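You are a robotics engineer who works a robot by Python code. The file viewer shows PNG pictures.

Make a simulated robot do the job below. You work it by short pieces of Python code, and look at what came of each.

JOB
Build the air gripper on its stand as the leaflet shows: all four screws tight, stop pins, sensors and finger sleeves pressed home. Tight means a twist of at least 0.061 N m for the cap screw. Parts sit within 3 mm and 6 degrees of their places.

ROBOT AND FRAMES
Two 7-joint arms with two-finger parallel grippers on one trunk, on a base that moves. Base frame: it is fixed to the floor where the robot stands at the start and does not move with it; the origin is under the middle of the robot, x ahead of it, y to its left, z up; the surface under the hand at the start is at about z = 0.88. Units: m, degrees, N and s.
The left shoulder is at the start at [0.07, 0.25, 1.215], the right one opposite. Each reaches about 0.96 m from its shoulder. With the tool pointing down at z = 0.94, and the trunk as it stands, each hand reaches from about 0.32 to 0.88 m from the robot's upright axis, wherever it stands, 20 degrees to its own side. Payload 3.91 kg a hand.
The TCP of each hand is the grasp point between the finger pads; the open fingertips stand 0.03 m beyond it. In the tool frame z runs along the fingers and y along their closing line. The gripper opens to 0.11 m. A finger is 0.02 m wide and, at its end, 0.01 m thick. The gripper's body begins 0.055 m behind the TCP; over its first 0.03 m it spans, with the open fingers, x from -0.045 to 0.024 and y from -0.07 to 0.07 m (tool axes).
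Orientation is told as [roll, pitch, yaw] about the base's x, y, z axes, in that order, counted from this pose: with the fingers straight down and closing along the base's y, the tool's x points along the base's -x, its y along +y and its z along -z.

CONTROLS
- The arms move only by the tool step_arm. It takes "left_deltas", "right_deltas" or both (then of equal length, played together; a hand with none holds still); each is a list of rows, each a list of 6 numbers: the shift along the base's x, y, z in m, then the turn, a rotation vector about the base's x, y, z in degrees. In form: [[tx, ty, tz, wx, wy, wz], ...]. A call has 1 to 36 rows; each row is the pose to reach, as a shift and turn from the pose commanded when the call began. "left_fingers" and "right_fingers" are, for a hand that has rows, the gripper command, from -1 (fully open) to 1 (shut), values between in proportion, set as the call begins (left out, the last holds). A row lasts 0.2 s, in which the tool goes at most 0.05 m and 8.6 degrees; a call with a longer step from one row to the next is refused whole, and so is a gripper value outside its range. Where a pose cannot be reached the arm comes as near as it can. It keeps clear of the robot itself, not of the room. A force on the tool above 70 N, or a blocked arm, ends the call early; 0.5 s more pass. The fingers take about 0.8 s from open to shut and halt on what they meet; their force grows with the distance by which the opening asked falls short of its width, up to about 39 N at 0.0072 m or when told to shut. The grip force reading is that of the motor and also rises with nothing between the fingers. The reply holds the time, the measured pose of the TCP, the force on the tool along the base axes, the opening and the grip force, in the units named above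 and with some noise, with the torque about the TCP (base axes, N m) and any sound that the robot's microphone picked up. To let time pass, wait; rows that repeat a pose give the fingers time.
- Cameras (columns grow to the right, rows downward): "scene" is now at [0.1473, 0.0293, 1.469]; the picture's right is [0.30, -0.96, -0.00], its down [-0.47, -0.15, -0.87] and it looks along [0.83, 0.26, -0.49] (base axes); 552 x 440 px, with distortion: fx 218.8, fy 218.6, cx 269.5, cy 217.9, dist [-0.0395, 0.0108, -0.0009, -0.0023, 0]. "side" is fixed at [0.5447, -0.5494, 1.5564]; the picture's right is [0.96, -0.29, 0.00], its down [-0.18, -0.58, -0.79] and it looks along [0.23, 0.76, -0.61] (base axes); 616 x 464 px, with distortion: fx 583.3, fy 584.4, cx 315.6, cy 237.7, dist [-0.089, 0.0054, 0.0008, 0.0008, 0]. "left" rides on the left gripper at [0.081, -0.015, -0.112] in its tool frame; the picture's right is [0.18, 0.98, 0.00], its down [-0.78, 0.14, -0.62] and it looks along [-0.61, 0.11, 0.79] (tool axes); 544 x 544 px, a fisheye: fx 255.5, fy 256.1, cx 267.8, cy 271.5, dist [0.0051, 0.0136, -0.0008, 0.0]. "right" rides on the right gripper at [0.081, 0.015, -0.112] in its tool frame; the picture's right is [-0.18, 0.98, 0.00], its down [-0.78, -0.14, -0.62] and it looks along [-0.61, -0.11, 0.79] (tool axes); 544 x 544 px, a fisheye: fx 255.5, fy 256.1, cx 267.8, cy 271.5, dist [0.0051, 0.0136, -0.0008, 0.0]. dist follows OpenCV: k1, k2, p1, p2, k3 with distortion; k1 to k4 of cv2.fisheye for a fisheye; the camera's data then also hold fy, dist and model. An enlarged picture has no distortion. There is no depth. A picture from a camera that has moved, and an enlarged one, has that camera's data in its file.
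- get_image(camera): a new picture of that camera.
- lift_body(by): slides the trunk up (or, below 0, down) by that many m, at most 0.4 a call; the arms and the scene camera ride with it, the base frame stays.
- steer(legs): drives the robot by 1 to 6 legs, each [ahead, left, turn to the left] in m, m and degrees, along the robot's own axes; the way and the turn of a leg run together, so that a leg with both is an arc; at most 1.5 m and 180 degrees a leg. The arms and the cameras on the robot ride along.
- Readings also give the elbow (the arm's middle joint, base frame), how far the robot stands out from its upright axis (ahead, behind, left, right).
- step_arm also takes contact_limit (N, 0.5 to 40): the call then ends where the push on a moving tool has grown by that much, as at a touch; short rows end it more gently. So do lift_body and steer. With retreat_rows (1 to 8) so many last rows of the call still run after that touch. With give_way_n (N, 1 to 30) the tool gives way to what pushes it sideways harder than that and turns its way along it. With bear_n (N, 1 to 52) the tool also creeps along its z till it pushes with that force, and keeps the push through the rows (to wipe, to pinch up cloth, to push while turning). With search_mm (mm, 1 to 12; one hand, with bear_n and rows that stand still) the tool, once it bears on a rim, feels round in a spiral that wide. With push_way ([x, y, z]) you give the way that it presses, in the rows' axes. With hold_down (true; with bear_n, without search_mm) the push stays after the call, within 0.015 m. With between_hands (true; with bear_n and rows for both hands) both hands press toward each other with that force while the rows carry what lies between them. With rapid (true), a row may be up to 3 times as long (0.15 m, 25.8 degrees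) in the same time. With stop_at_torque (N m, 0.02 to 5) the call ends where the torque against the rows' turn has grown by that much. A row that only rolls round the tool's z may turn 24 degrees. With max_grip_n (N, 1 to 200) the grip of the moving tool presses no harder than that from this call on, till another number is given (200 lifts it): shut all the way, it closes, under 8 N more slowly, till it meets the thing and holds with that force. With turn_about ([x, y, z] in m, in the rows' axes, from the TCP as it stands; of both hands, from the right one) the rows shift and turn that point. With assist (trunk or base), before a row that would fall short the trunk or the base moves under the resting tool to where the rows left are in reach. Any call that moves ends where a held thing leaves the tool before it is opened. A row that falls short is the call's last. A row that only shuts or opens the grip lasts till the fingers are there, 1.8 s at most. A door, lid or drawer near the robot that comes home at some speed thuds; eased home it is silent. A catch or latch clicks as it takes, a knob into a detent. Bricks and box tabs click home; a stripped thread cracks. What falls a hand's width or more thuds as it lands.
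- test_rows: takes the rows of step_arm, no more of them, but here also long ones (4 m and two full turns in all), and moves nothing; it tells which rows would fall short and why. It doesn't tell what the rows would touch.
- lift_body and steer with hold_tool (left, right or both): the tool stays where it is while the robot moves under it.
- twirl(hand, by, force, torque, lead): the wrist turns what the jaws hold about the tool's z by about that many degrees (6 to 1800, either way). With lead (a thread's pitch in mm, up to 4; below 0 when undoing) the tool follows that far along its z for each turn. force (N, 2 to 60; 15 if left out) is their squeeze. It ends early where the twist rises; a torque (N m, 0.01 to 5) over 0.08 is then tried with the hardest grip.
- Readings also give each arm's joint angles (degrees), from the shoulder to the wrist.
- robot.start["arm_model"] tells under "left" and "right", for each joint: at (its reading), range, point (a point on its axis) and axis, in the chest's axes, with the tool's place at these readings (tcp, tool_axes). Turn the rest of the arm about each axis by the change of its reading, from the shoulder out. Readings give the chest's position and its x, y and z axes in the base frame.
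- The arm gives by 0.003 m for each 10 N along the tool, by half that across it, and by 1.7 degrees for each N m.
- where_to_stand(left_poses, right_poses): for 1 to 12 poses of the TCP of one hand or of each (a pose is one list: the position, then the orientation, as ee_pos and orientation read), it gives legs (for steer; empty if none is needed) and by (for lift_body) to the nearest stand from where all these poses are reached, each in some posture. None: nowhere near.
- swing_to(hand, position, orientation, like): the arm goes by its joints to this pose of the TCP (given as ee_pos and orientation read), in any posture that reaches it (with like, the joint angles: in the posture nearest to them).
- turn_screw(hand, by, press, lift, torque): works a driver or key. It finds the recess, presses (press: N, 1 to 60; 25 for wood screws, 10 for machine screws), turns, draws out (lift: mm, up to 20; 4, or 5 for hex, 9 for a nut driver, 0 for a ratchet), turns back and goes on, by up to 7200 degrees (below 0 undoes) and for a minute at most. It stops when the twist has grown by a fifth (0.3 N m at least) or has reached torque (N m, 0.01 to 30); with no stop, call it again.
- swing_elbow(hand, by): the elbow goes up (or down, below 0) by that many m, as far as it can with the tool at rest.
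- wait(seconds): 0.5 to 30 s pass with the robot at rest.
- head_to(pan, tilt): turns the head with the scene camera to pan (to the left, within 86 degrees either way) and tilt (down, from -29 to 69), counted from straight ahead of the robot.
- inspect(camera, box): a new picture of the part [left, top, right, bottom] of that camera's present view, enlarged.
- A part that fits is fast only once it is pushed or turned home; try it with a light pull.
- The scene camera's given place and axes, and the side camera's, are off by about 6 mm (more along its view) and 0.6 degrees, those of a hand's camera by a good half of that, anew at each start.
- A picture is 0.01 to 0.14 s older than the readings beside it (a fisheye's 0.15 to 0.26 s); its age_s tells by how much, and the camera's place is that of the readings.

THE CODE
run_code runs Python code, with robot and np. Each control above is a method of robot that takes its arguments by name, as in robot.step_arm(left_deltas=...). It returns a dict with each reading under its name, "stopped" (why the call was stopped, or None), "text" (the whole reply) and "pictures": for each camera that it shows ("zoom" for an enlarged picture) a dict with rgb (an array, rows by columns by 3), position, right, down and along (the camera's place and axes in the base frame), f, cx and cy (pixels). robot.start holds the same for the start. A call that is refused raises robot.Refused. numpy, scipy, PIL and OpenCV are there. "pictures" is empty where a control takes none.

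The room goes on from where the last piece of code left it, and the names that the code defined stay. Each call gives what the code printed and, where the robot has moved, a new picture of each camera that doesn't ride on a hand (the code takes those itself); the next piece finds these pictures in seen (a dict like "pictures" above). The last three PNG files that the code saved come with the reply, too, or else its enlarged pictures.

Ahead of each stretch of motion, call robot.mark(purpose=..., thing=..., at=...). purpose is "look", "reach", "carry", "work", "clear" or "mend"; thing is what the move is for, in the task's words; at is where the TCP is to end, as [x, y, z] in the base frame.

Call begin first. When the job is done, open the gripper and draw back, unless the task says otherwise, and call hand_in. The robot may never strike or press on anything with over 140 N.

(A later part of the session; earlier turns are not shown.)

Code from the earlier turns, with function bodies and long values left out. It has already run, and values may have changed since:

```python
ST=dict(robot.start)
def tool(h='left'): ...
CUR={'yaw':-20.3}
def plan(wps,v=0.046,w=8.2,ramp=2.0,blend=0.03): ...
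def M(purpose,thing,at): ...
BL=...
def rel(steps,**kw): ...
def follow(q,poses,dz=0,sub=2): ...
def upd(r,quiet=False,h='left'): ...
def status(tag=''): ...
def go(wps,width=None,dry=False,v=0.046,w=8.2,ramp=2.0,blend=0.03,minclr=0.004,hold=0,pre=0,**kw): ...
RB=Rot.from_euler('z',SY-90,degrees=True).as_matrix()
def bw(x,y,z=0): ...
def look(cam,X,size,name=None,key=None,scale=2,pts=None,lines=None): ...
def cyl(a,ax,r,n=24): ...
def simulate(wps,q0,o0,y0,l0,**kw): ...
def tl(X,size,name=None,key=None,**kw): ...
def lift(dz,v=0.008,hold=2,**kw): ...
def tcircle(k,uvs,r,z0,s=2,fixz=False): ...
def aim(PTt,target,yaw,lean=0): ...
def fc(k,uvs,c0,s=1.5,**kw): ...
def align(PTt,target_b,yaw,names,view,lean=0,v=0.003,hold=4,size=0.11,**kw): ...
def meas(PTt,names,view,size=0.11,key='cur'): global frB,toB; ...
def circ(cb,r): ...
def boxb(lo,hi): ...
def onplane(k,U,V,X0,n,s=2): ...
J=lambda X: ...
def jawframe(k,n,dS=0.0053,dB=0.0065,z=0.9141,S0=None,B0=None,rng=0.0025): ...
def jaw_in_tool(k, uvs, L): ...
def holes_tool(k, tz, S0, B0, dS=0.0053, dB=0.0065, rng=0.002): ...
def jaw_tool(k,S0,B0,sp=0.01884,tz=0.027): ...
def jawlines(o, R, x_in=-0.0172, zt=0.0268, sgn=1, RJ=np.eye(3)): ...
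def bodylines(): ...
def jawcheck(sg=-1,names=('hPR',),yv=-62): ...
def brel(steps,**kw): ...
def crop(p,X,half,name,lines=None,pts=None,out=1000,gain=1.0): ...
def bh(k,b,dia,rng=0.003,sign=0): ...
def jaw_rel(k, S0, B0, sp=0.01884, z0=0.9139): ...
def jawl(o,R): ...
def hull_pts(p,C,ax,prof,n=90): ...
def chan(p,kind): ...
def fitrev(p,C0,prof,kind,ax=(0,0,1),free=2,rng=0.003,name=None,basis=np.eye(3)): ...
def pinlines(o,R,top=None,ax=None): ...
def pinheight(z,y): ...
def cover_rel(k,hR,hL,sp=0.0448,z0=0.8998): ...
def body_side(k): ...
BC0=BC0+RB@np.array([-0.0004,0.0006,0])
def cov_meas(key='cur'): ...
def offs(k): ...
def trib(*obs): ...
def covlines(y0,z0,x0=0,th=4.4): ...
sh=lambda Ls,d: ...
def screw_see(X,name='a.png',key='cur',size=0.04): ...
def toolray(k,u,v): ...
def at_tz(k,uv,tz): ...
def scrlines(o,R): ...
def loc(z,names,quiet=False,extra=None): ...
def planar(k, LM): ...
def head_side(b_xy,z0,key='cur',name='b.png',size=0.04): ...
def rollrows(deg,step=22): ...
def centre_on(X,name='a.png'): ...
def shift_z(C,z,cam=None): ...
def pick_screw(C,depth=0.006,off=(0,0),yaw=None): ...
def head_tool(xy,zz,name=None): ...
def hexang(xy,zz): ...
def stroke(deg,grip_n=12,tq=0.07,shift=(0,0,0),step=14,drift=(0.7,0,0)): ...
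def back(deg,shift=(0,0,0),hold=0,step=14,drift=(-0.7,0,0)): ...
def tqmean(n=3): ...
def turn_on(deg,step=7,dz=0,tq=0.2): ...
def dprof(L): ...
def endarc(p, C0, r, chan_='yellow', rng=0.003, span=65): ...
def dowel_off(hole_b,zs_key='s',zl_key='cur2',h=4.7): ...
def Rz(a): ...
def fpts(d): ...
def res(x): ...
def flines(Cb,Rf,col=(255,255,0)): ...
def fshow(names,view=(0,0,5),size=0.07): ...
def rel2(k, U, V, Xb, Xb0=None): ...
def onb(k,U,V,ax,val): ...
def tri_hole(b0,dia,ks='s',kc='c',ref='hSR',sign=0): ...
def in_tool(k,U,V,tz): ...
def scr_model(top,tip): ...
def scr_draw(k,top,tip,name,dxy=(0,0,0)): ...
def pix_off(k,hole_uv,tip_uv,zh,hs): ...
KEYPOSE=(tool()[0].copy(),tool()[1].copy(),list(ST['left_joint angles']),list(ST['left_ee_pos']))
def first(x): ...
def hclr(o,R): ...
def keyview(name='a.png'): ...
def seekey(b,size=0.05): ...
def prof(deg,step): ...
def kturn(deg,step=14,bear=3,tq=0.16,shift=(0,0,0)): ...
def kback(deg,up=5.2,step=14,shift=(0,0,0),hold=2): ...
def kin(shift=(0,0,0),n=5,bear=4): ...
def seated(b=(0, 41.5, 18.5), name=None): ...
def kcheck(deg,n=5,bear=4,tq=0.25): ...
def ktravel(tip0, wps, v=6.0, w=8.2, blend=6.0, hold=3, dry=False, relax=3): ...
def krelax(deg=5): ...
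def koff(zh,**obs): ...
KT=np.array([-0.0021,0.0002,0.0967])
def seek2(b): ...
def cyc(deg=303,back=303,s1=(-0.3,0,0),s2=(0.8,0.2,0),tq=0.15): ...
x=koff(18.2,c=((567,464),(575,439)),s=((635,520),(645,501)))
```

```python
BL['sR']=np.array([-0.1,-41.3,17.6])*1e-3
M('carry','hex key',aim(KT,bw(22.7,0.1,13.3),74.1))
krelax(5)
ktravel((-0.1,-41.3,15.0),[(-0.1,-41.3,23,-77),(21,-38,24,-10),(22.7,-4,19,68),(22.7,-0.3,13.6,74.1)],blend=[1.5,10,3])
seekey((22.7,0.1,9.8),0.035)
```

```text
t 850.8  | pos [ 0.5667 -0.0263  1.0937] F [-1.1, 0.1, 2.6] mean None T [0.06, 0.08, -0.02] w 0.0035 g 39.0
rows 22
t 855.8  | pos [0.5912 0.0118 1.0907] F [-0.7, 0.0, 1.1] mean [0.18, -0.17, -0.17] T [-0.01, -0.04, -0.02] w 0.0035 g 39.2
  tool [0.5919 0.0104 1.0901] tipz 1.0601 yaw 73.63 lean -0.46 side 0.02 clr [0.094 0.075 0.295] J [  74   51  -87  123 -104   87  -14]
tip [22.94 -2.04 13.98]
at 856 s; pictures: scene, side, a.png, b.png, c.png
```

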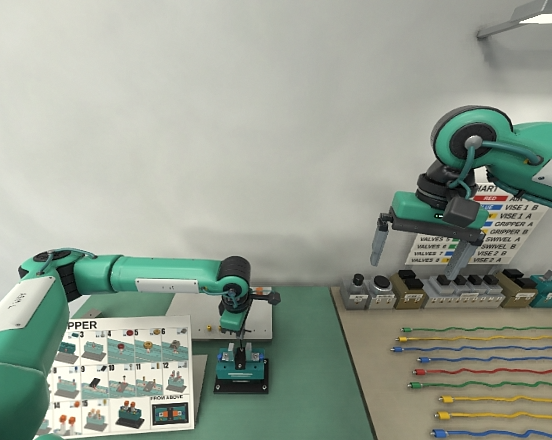

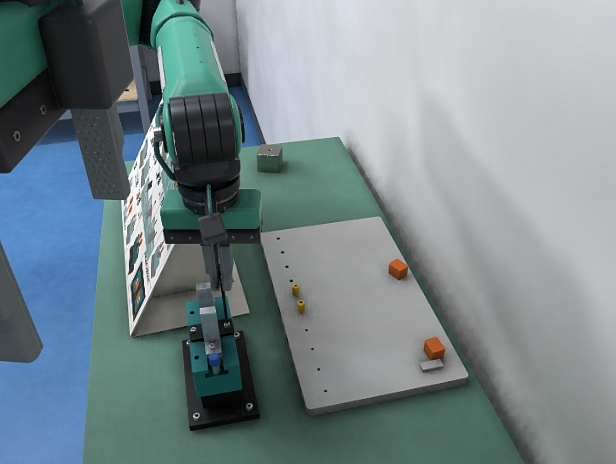

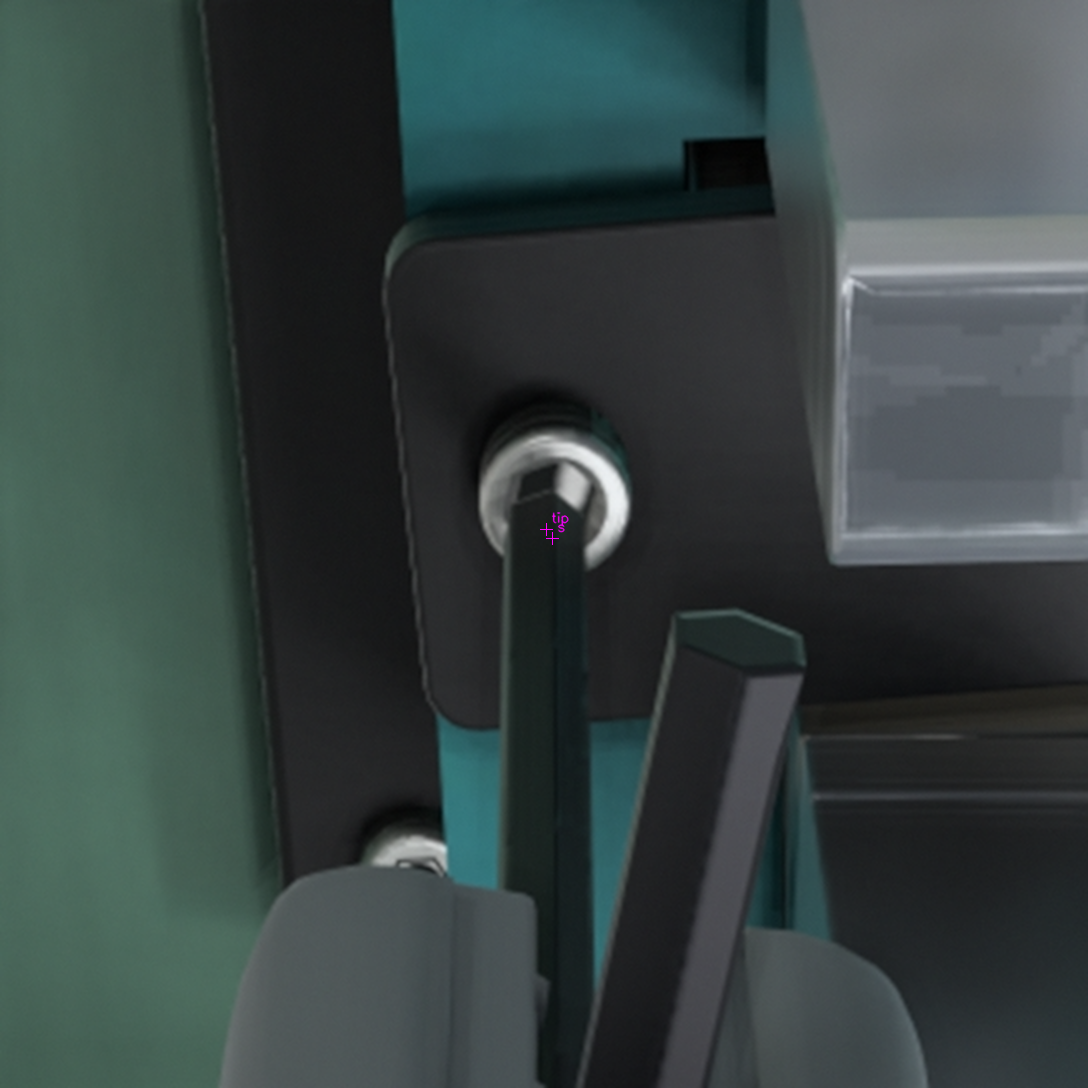

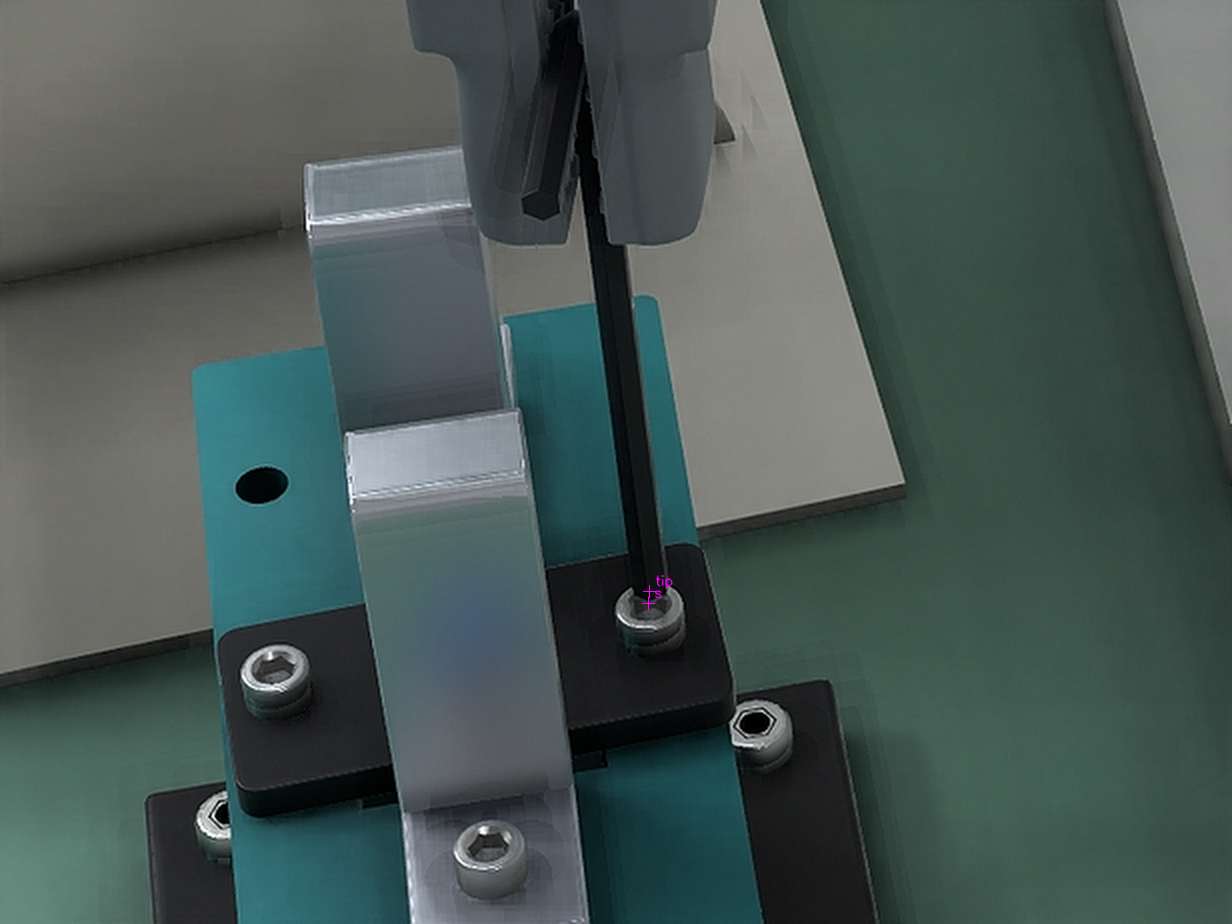

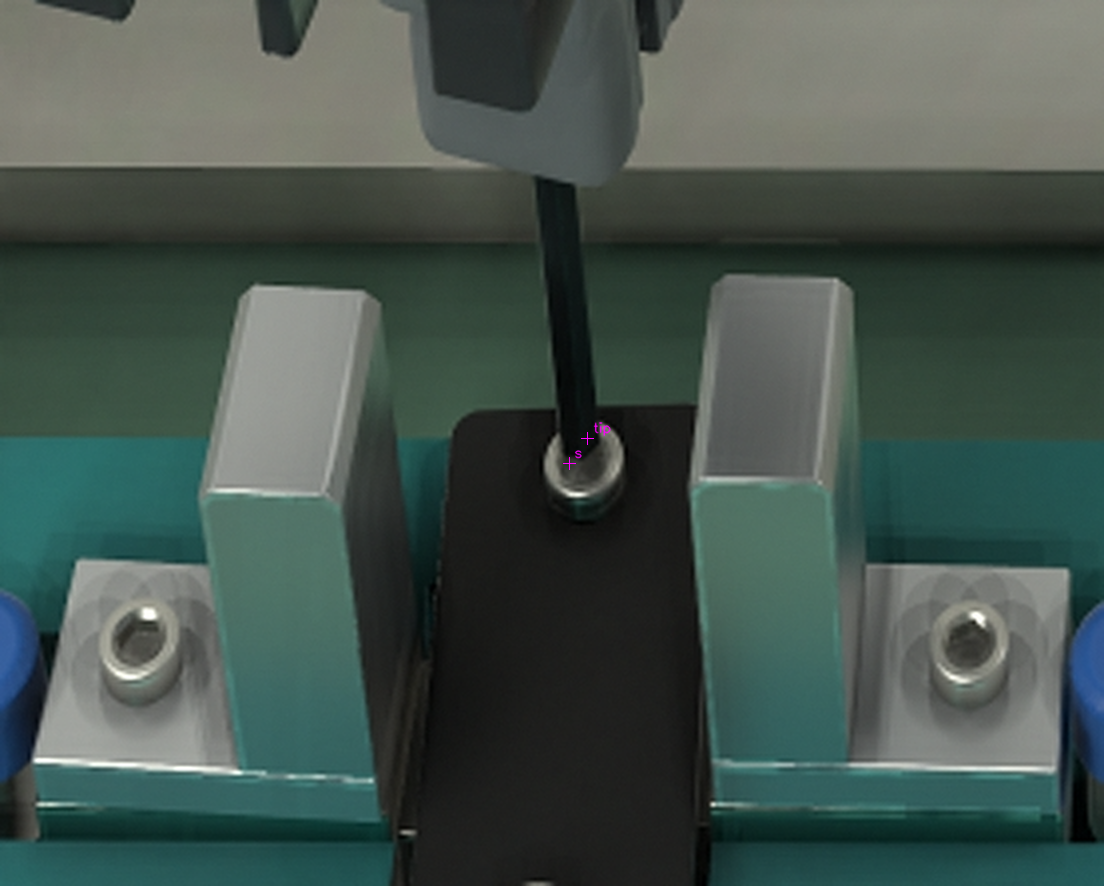

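```python
x=koff(9.8,cur=((555,501),(546,526)),c=((584,461),(579,440)),s=((650,606),(650,586)))
M('work','back cover screw',aim(KT,bw(22.7,0.1,7.2),74.1))
kin((-x[0]*0.8,-x[1]*0.8,-0.6))
seekey((22.7,0.1,9.8),0.035)
```

```text
tip - socket [0.42 0.31 3.05] res [-0.08  0.13 -0.02 -0.1   0.1  -0.02]
t 857.6  | pos [0.5905 0.0118 1.0847] F [-0.5, 0.2, 4.8] mean [0.27, -0.47, 0.76] T [-0.05, 0.06, 0.0] w 0.0035 g 38.7
  tool [0.5906 0.0109 1.0843] tipz 1.0543 yaw 73.60 lean -0.45 side -0.15 clr [0.089 0.074 0.297] J [  73   51  -87  122 -105   87  -14]
sank [-0.7  0.  -6. ]
tip [21.87 -1.65  8.15]
at 858 s; pictures: scene, side, a.png, b.png, c.png
```

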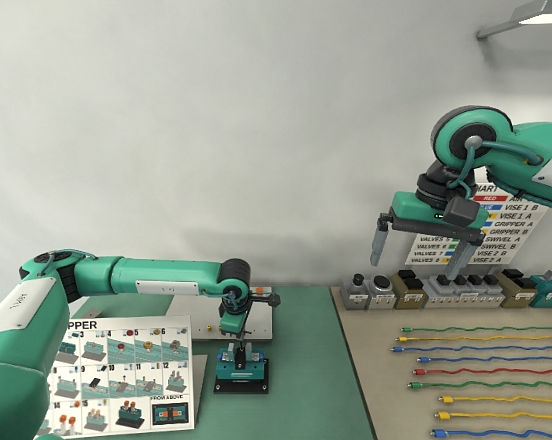

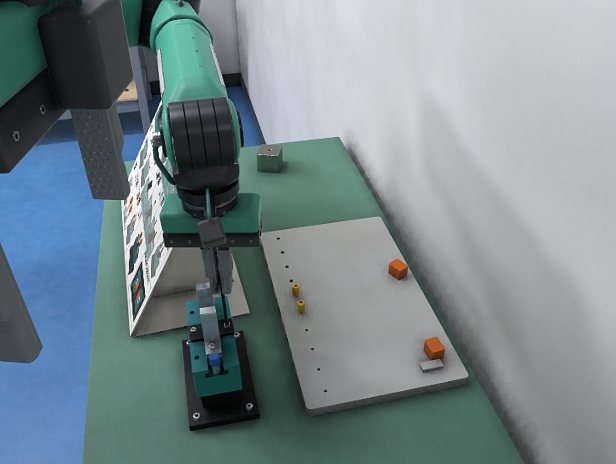

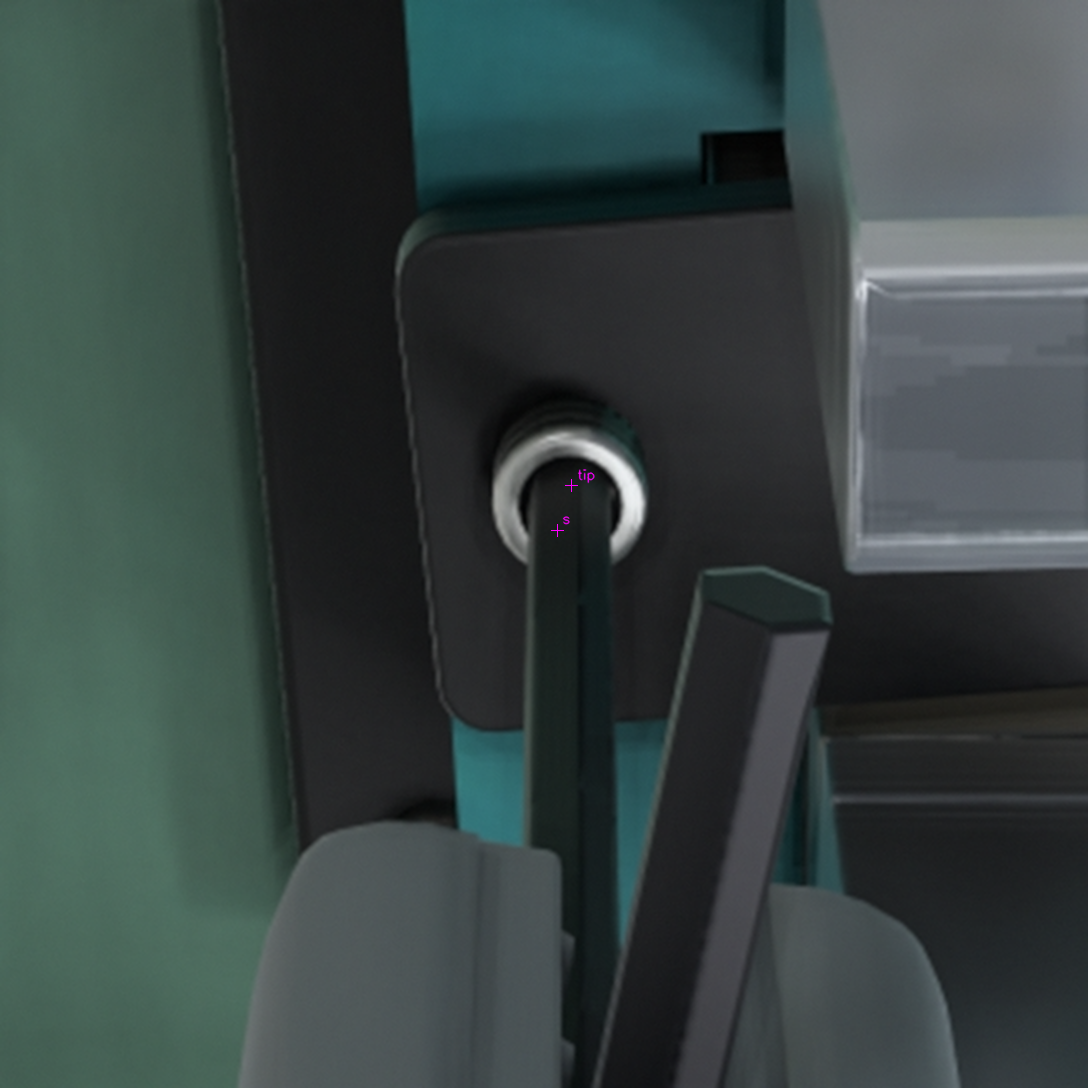

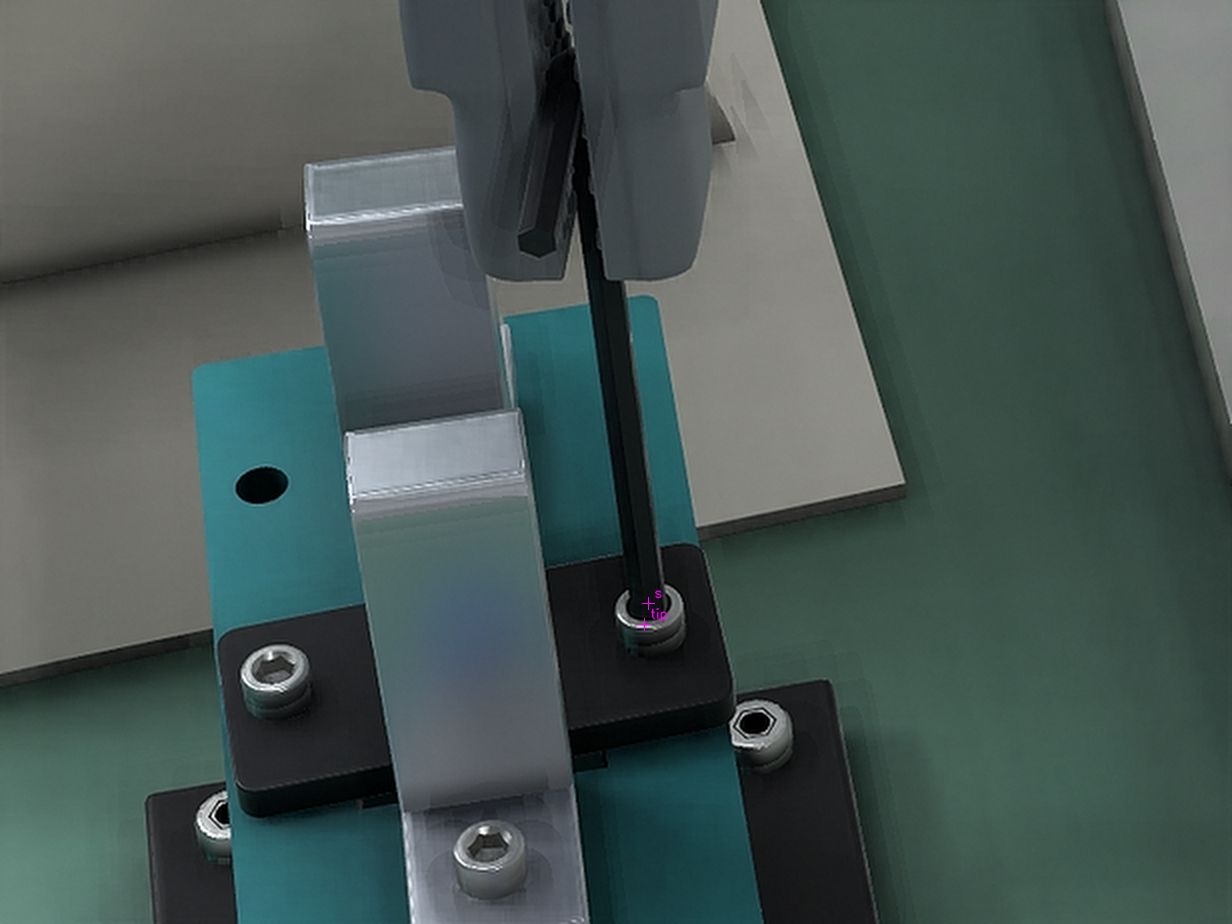

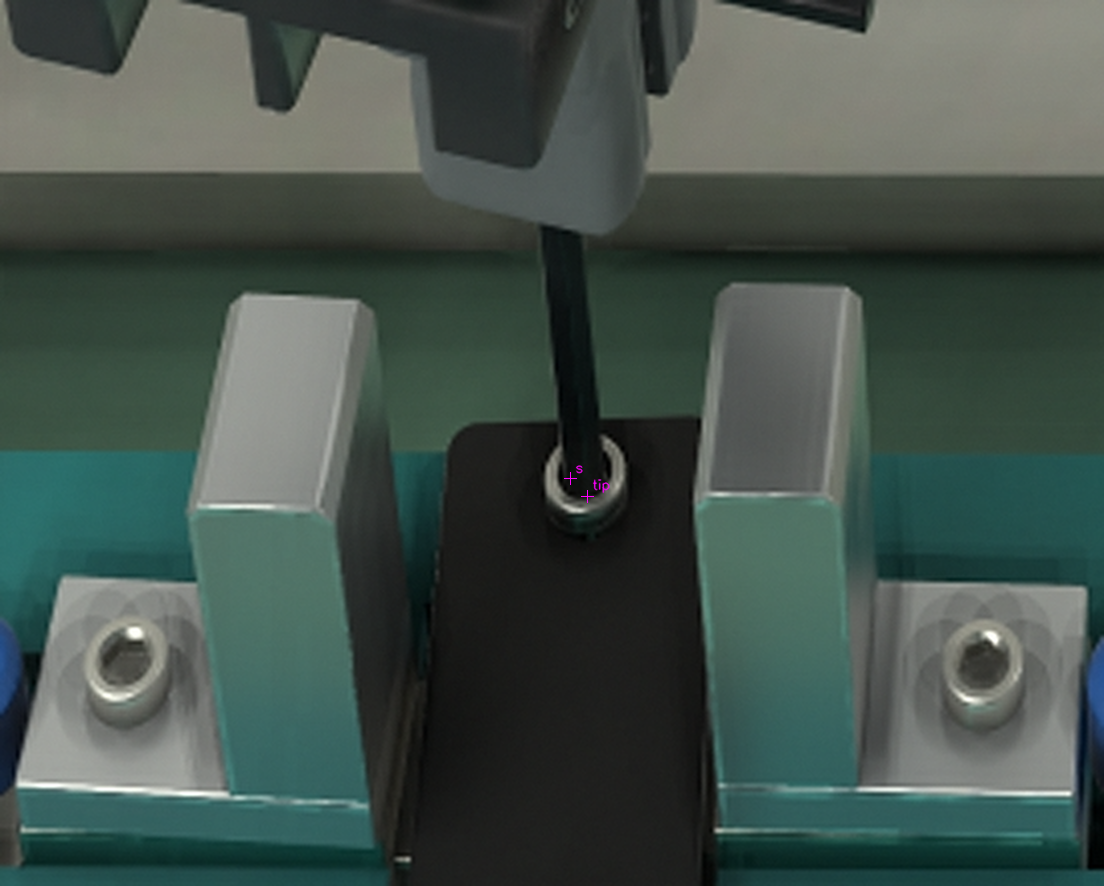

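```python
r=kcheck(14,6,tq=0.22)
```

```text
t 859.3  | pos [0.5902 0.0117 1.0847] F [0.8, -0.6, 2.8] mean None T [-0.01, 0.03, 0.14] w 0.0035 g 39.4
  tool [0.5906 0.0106 1.0854] tipz 1.0554 yaw 59.75 lean -0.36 side -0.11 clr [0.091 0.071 0.296] J [  74   51  -88  122 -104   87  -28]
at 859 s; pictures: scene, side
```

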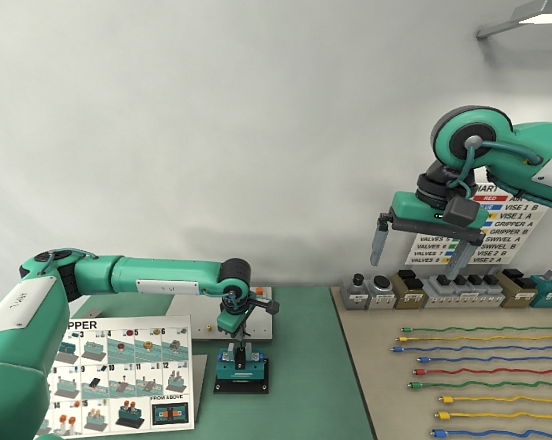

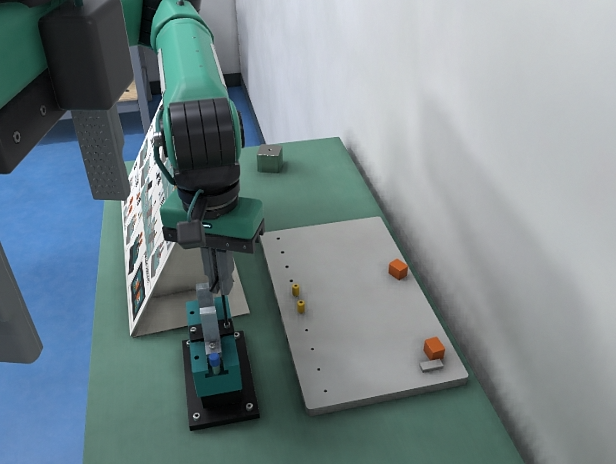

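```python
HOLE=np.array([0.7812,0.5823,0.9232])
tgt=aim(KT,HOLE+[0,0,0.010],65)
M('carry','hex key',tgt)
krelax(7)
upd(robot.step_arm(left_deltas=[[0,0,0.004,0,0,0],[0,0,0.012,0,0,0]]))
print(ST['left_elbow'])
r=upd(robot.swing_elbow(hand='left',by=0.11)); status(); print(ST['left_elbow'])
o,R=tool()
wps=[(np.array([0.72,0.03,1.125]),66),(np.array([0.775,0.44,1.10]),65),(tgt+[0,-0.003,0.03],65),(tgt,65)]
rows,poses,q=plan(wps,0.032,8.2,3,[0.07,0.08,0.02])
f=follow(ST['left_joint angles'],poses); print(len(rows),f[-1][0].round(0))
go(wps,dry=True,v=0.032,ramp=3,blend=[0.07,0.08,0.02])
```

```text
t 859.8  | pos [0.5905 0.0117 1.0847] F [-0.1, -0.2, 2.8] mean None T [0.0, 0.05, -0.01] w 0.0035 g 39.6
t 860.6  | pos [0.5909 0.0115 1.0975] F [0.0, 0.1, -0.2] mean None T [-0.02, 0.01, -0.02] w 0.0035 g 39.3
[0.5811, 0.3825, 1.3042]
t 862.1  | pos [0.5914 0.0117 1.097 ] F [0.0, -0.3, -0.2] mean None T [-0.04, -0.02, 0.01] w 0.0035 g 38.8
  tool [0.5923 0.0116 1.0958] tipz 1.0658 yaw 66.48 lean -0.36 side 0.02 clr [0.124 0.073 0.294] J [  97   48 -114  123  -96   71  -18]
[0.6005, 0.3653, 1.4071]
25 [  92.   82. -121.   62.  -75.   65. -119.]
rows 25 min clr arm/hand/wall [0.094 0.071 0.138] reach 0.681 joint margin [68. 61. 26. 22. 68. 39. 53.]
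every row is in reach
at 862 s; pictures: scene, side
```

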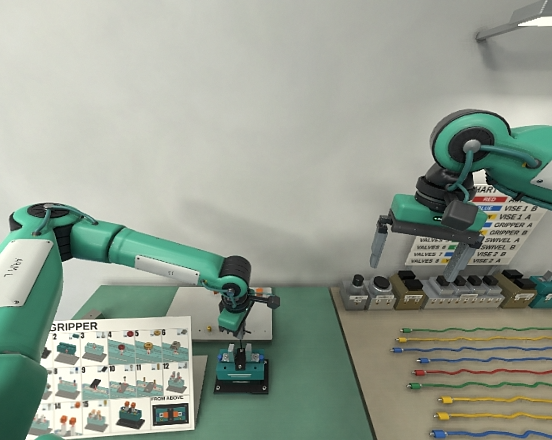

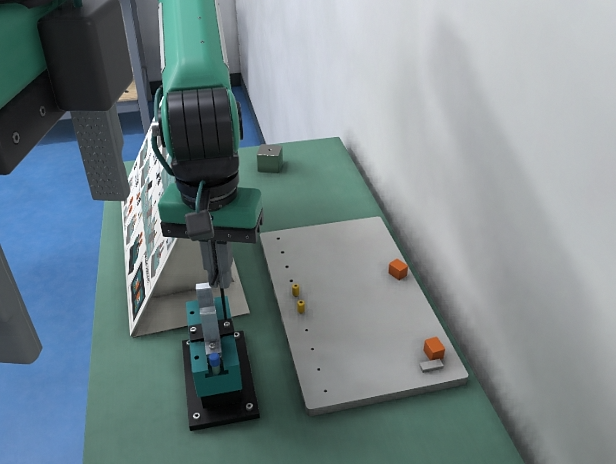

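```python
go(wps,v=0.032,ramp=3,blend=[0.07,0.08,0.02],hold=4)
o,R=tool(); T=o+R@KT; print('tip',T)
pts={'tip':T,'h':HOLE}
look('left',HOLE+[0,0,0.005],0.05,'a.png','cur',pts=pts)
look('side',HOLE+[0,0,0.008],0.09,'b.png','s',pts=pts)
look('scene',HOLE+[0,0,0.008],0.10,'c.png','c',pts=pts)
```

```text
t 868.5  | pos [0.7791 0.5799 1.0308] F [0.2, 0.5, 0.3] mean [0.0, 0.08, -0.19] T [0.01, 0.01, 0.02] w 0.0035 g 38.7
  tool [0.7786 0.5803 1.029 ] tipz 0.9990 yaw 64.95 lean 0.16 side -0.11 clr [0.091 0.116 0.141] J [  91   83 -119   63  -76   65 -118]
   miss mm [-1.87  0.03 -0.88]
tip [0.7796 0.5825 0.9323]
at 869 s; pictures: scene, side, a.png, b.png, c.png
```

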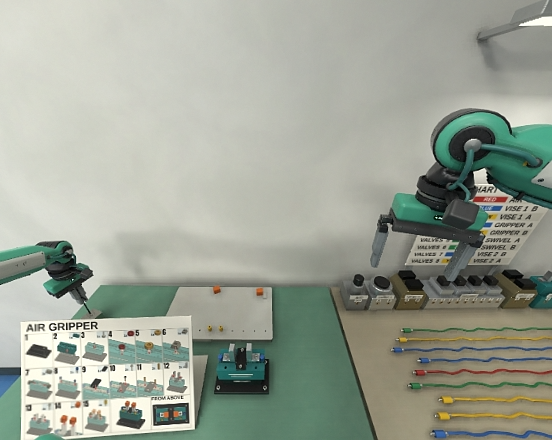

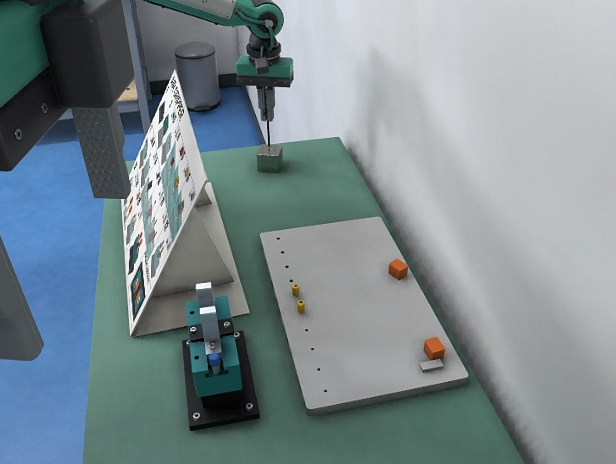

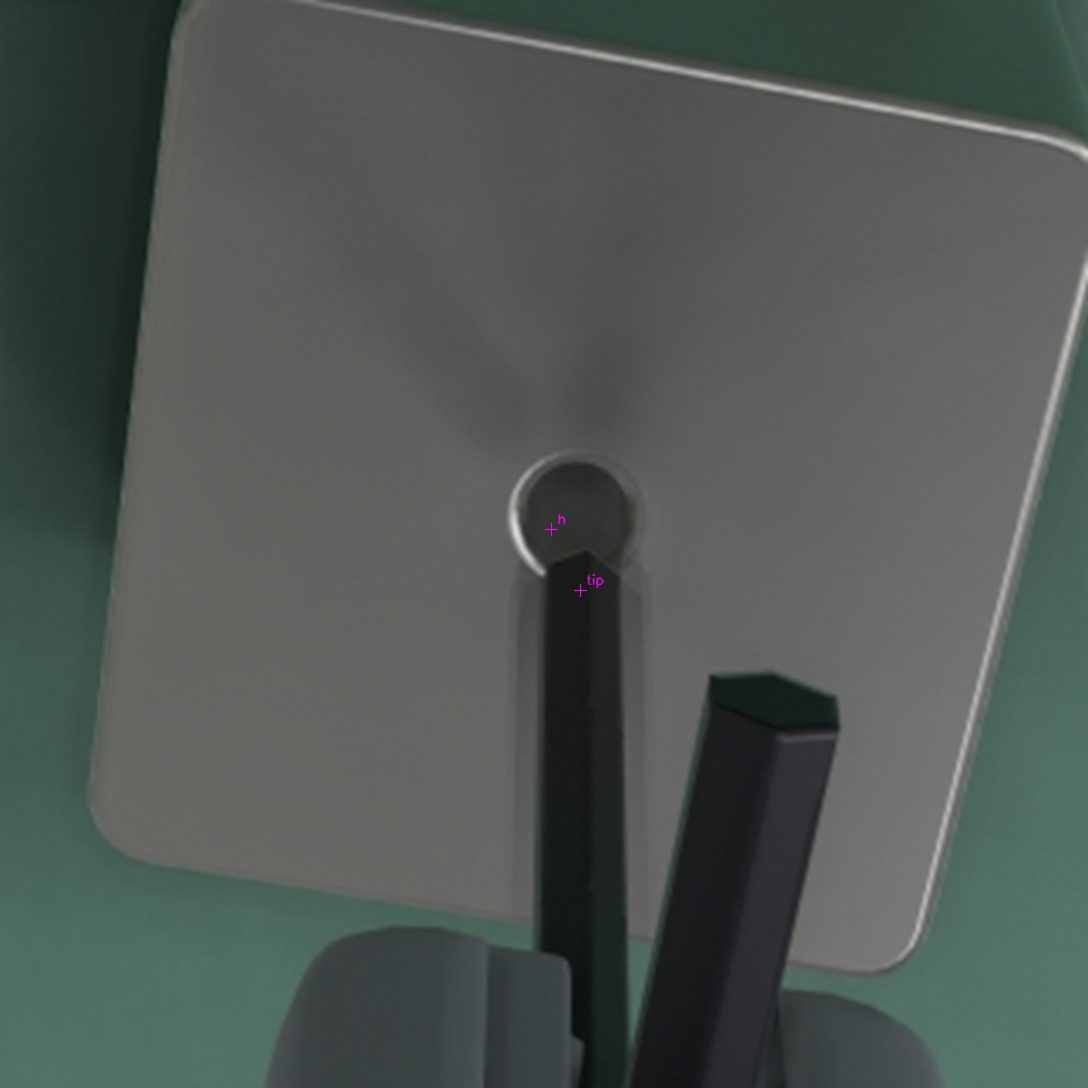

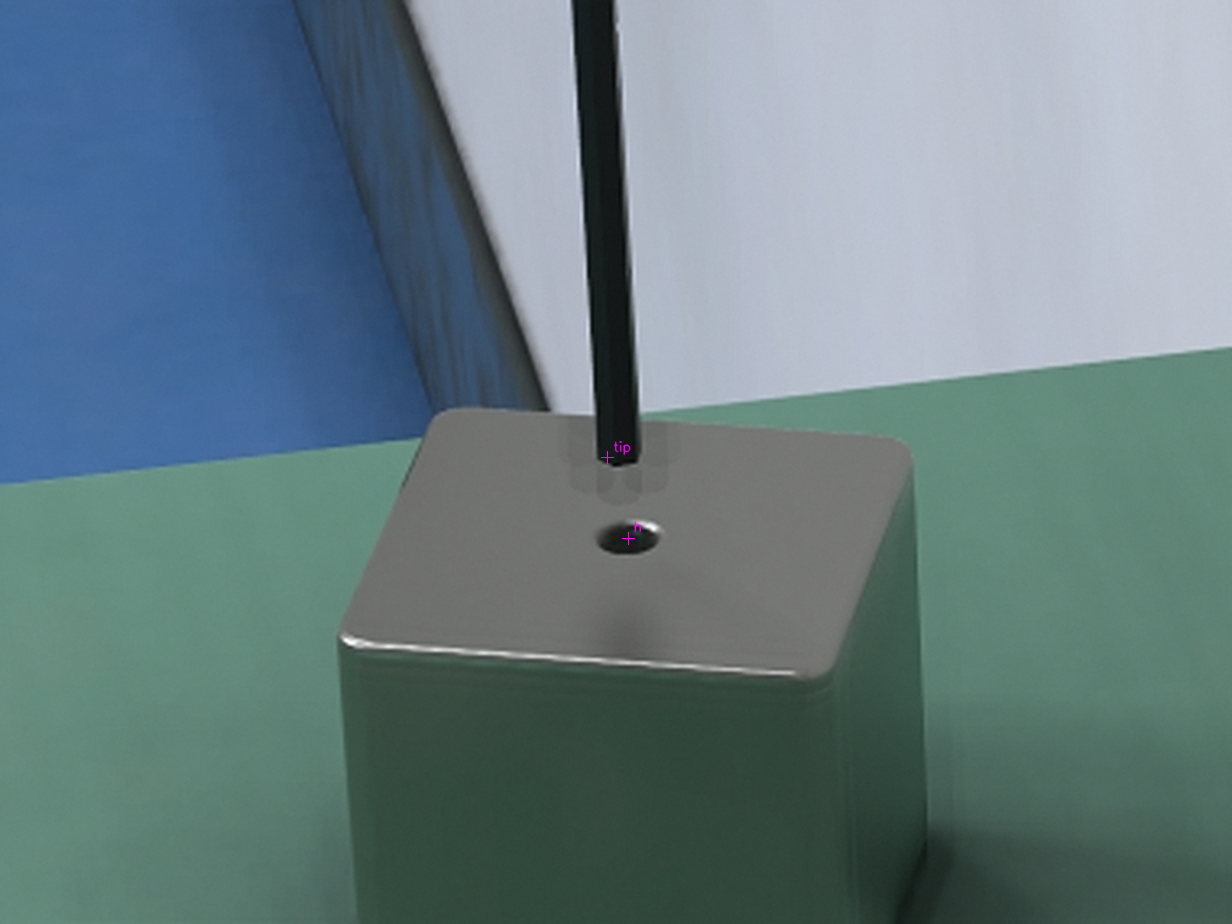

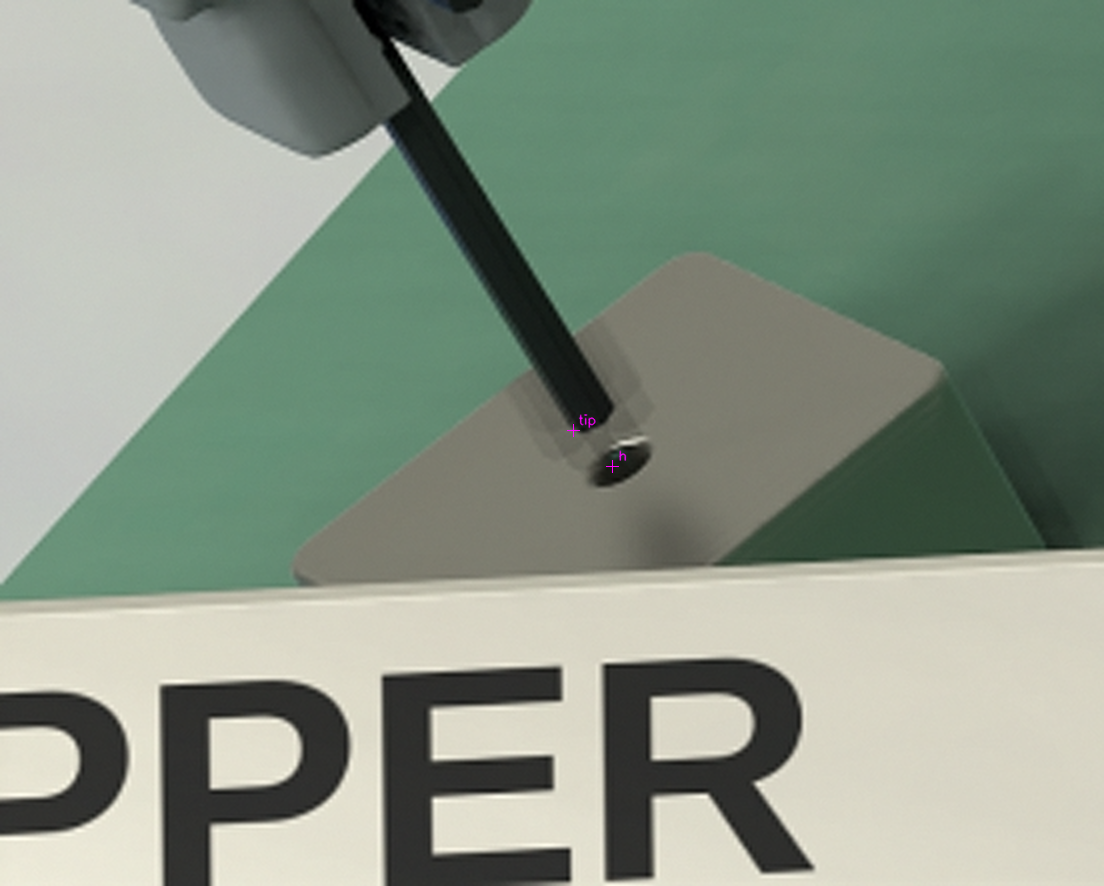

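```python
zh=(HOLE[2]-BC0[2])*1e3
x=koff(zh,cur=((578,516),(583,588)),c=((620,462),(592,416)),s=((629,537),(618,458)))
```

```text
tip - socket [-0.24  0.36  8.73] res [-0.06 -0.26 -0.32  0.26  0.38  0.  ]
at 869 s; pictures: none, as the robot has not moved
```

```python
o,R=tool()
M('carry','hex key',o+[0,0,-0.05])
d=RB@np.array([0.25,-0.35,0])*1e-3
zs=[-0.003,-0.006,-0.009,-0.012,-0.016,-0.021,-0.026,-0.031,-0.036,-0.041,-0.045,-0.048,-0.0502]
r=rel([list(d+[0.0003*min(1,max(0,(-z-0.012)/0.04)),0.0006*min(1,max(0,(-z-0.012)/0.04)),z]) for z in zs],contact_limit=5)
o,R=tool()
look('side',o+[0,0,-0.03],0.16,'b.png','s')
print(KEYPOSE[3])
```

```text
t 870.1 STOP stopped in row 5 (left hand): the force on the tool changed by as much as was asked; the commanded pose now li | pos [0.7784 0.5802 1.0213] F [0.1, -0.8, 0.1] mean None T [-0.04, -0.03, 0.0] w 0.0035 g 39.3
  tool [0.7794 0.5787 1.0204] tipz 0.9904 yaw 64.93 lean 0.06 side -0.10 clr [0.086 0.118 0.14 ] J [  90   82 -119   62  -75   64 -118]
[0.7793, 0.5801, 0.98]
at 870 s; pictures: scene, side, b.png
```

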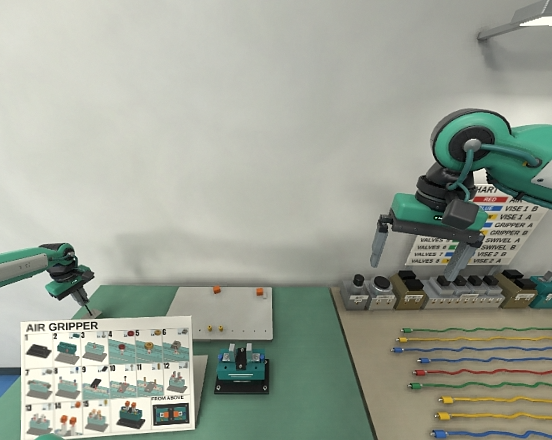

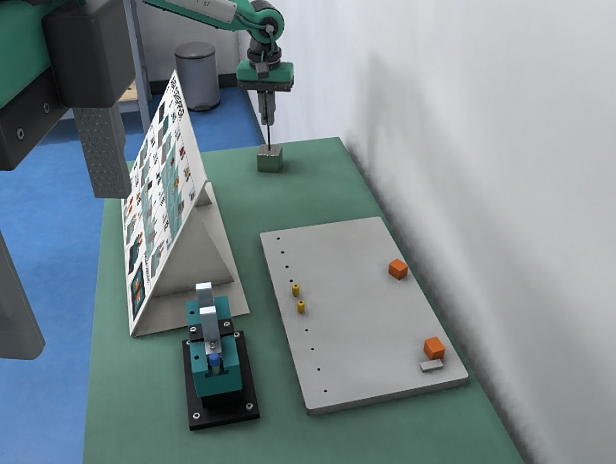

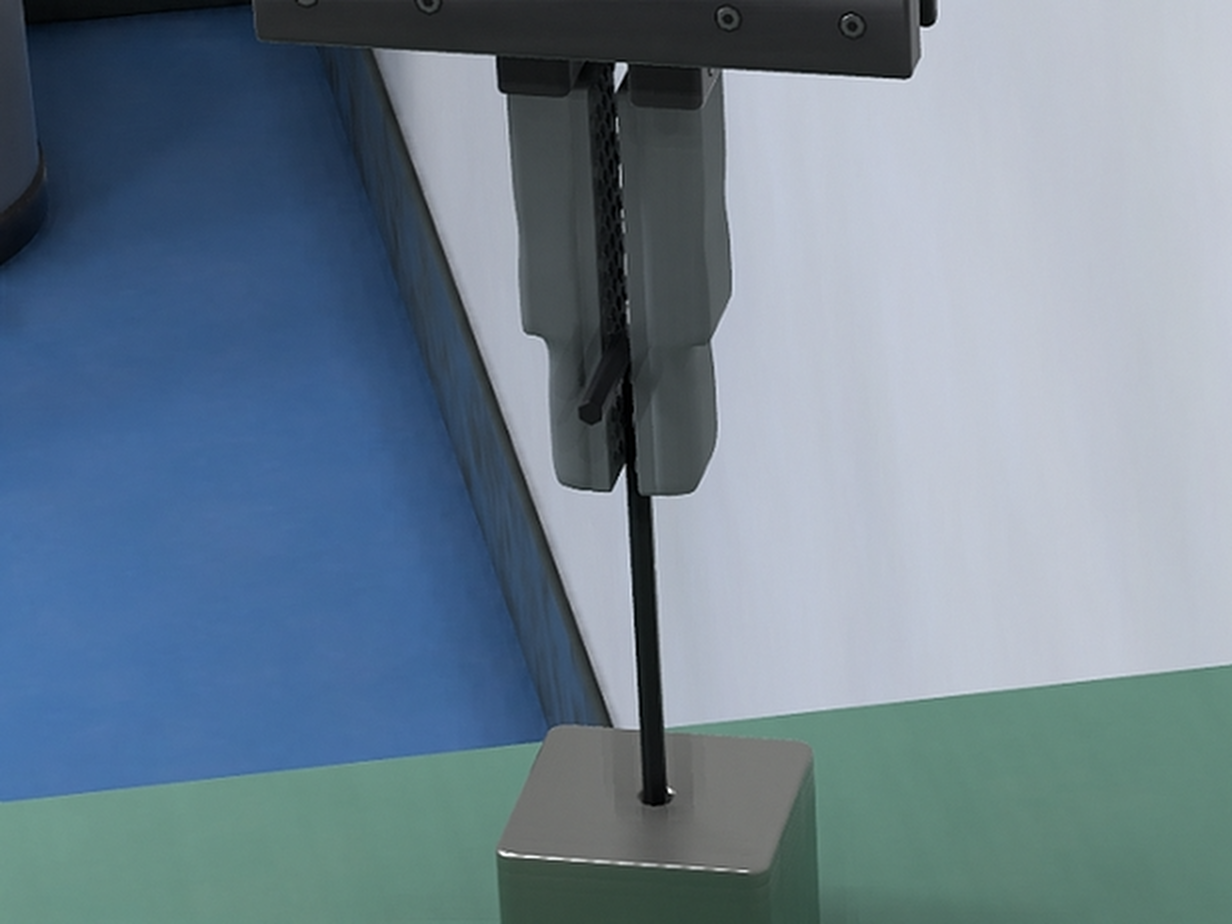

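```python
o,R=tool(); T=o+R@KT; pts={'tip':T}
look('left',HOLE,0.035,'a.png','cur',pts=pts)
look('side',HOLE+[0,0,0.004],0.06,'b.png','s')
look('scene',HOLE+[0,0,0.004],0.07,'c.png','c')
```

```text
at 870 s; pictures: a.png, b.png, c.png
```

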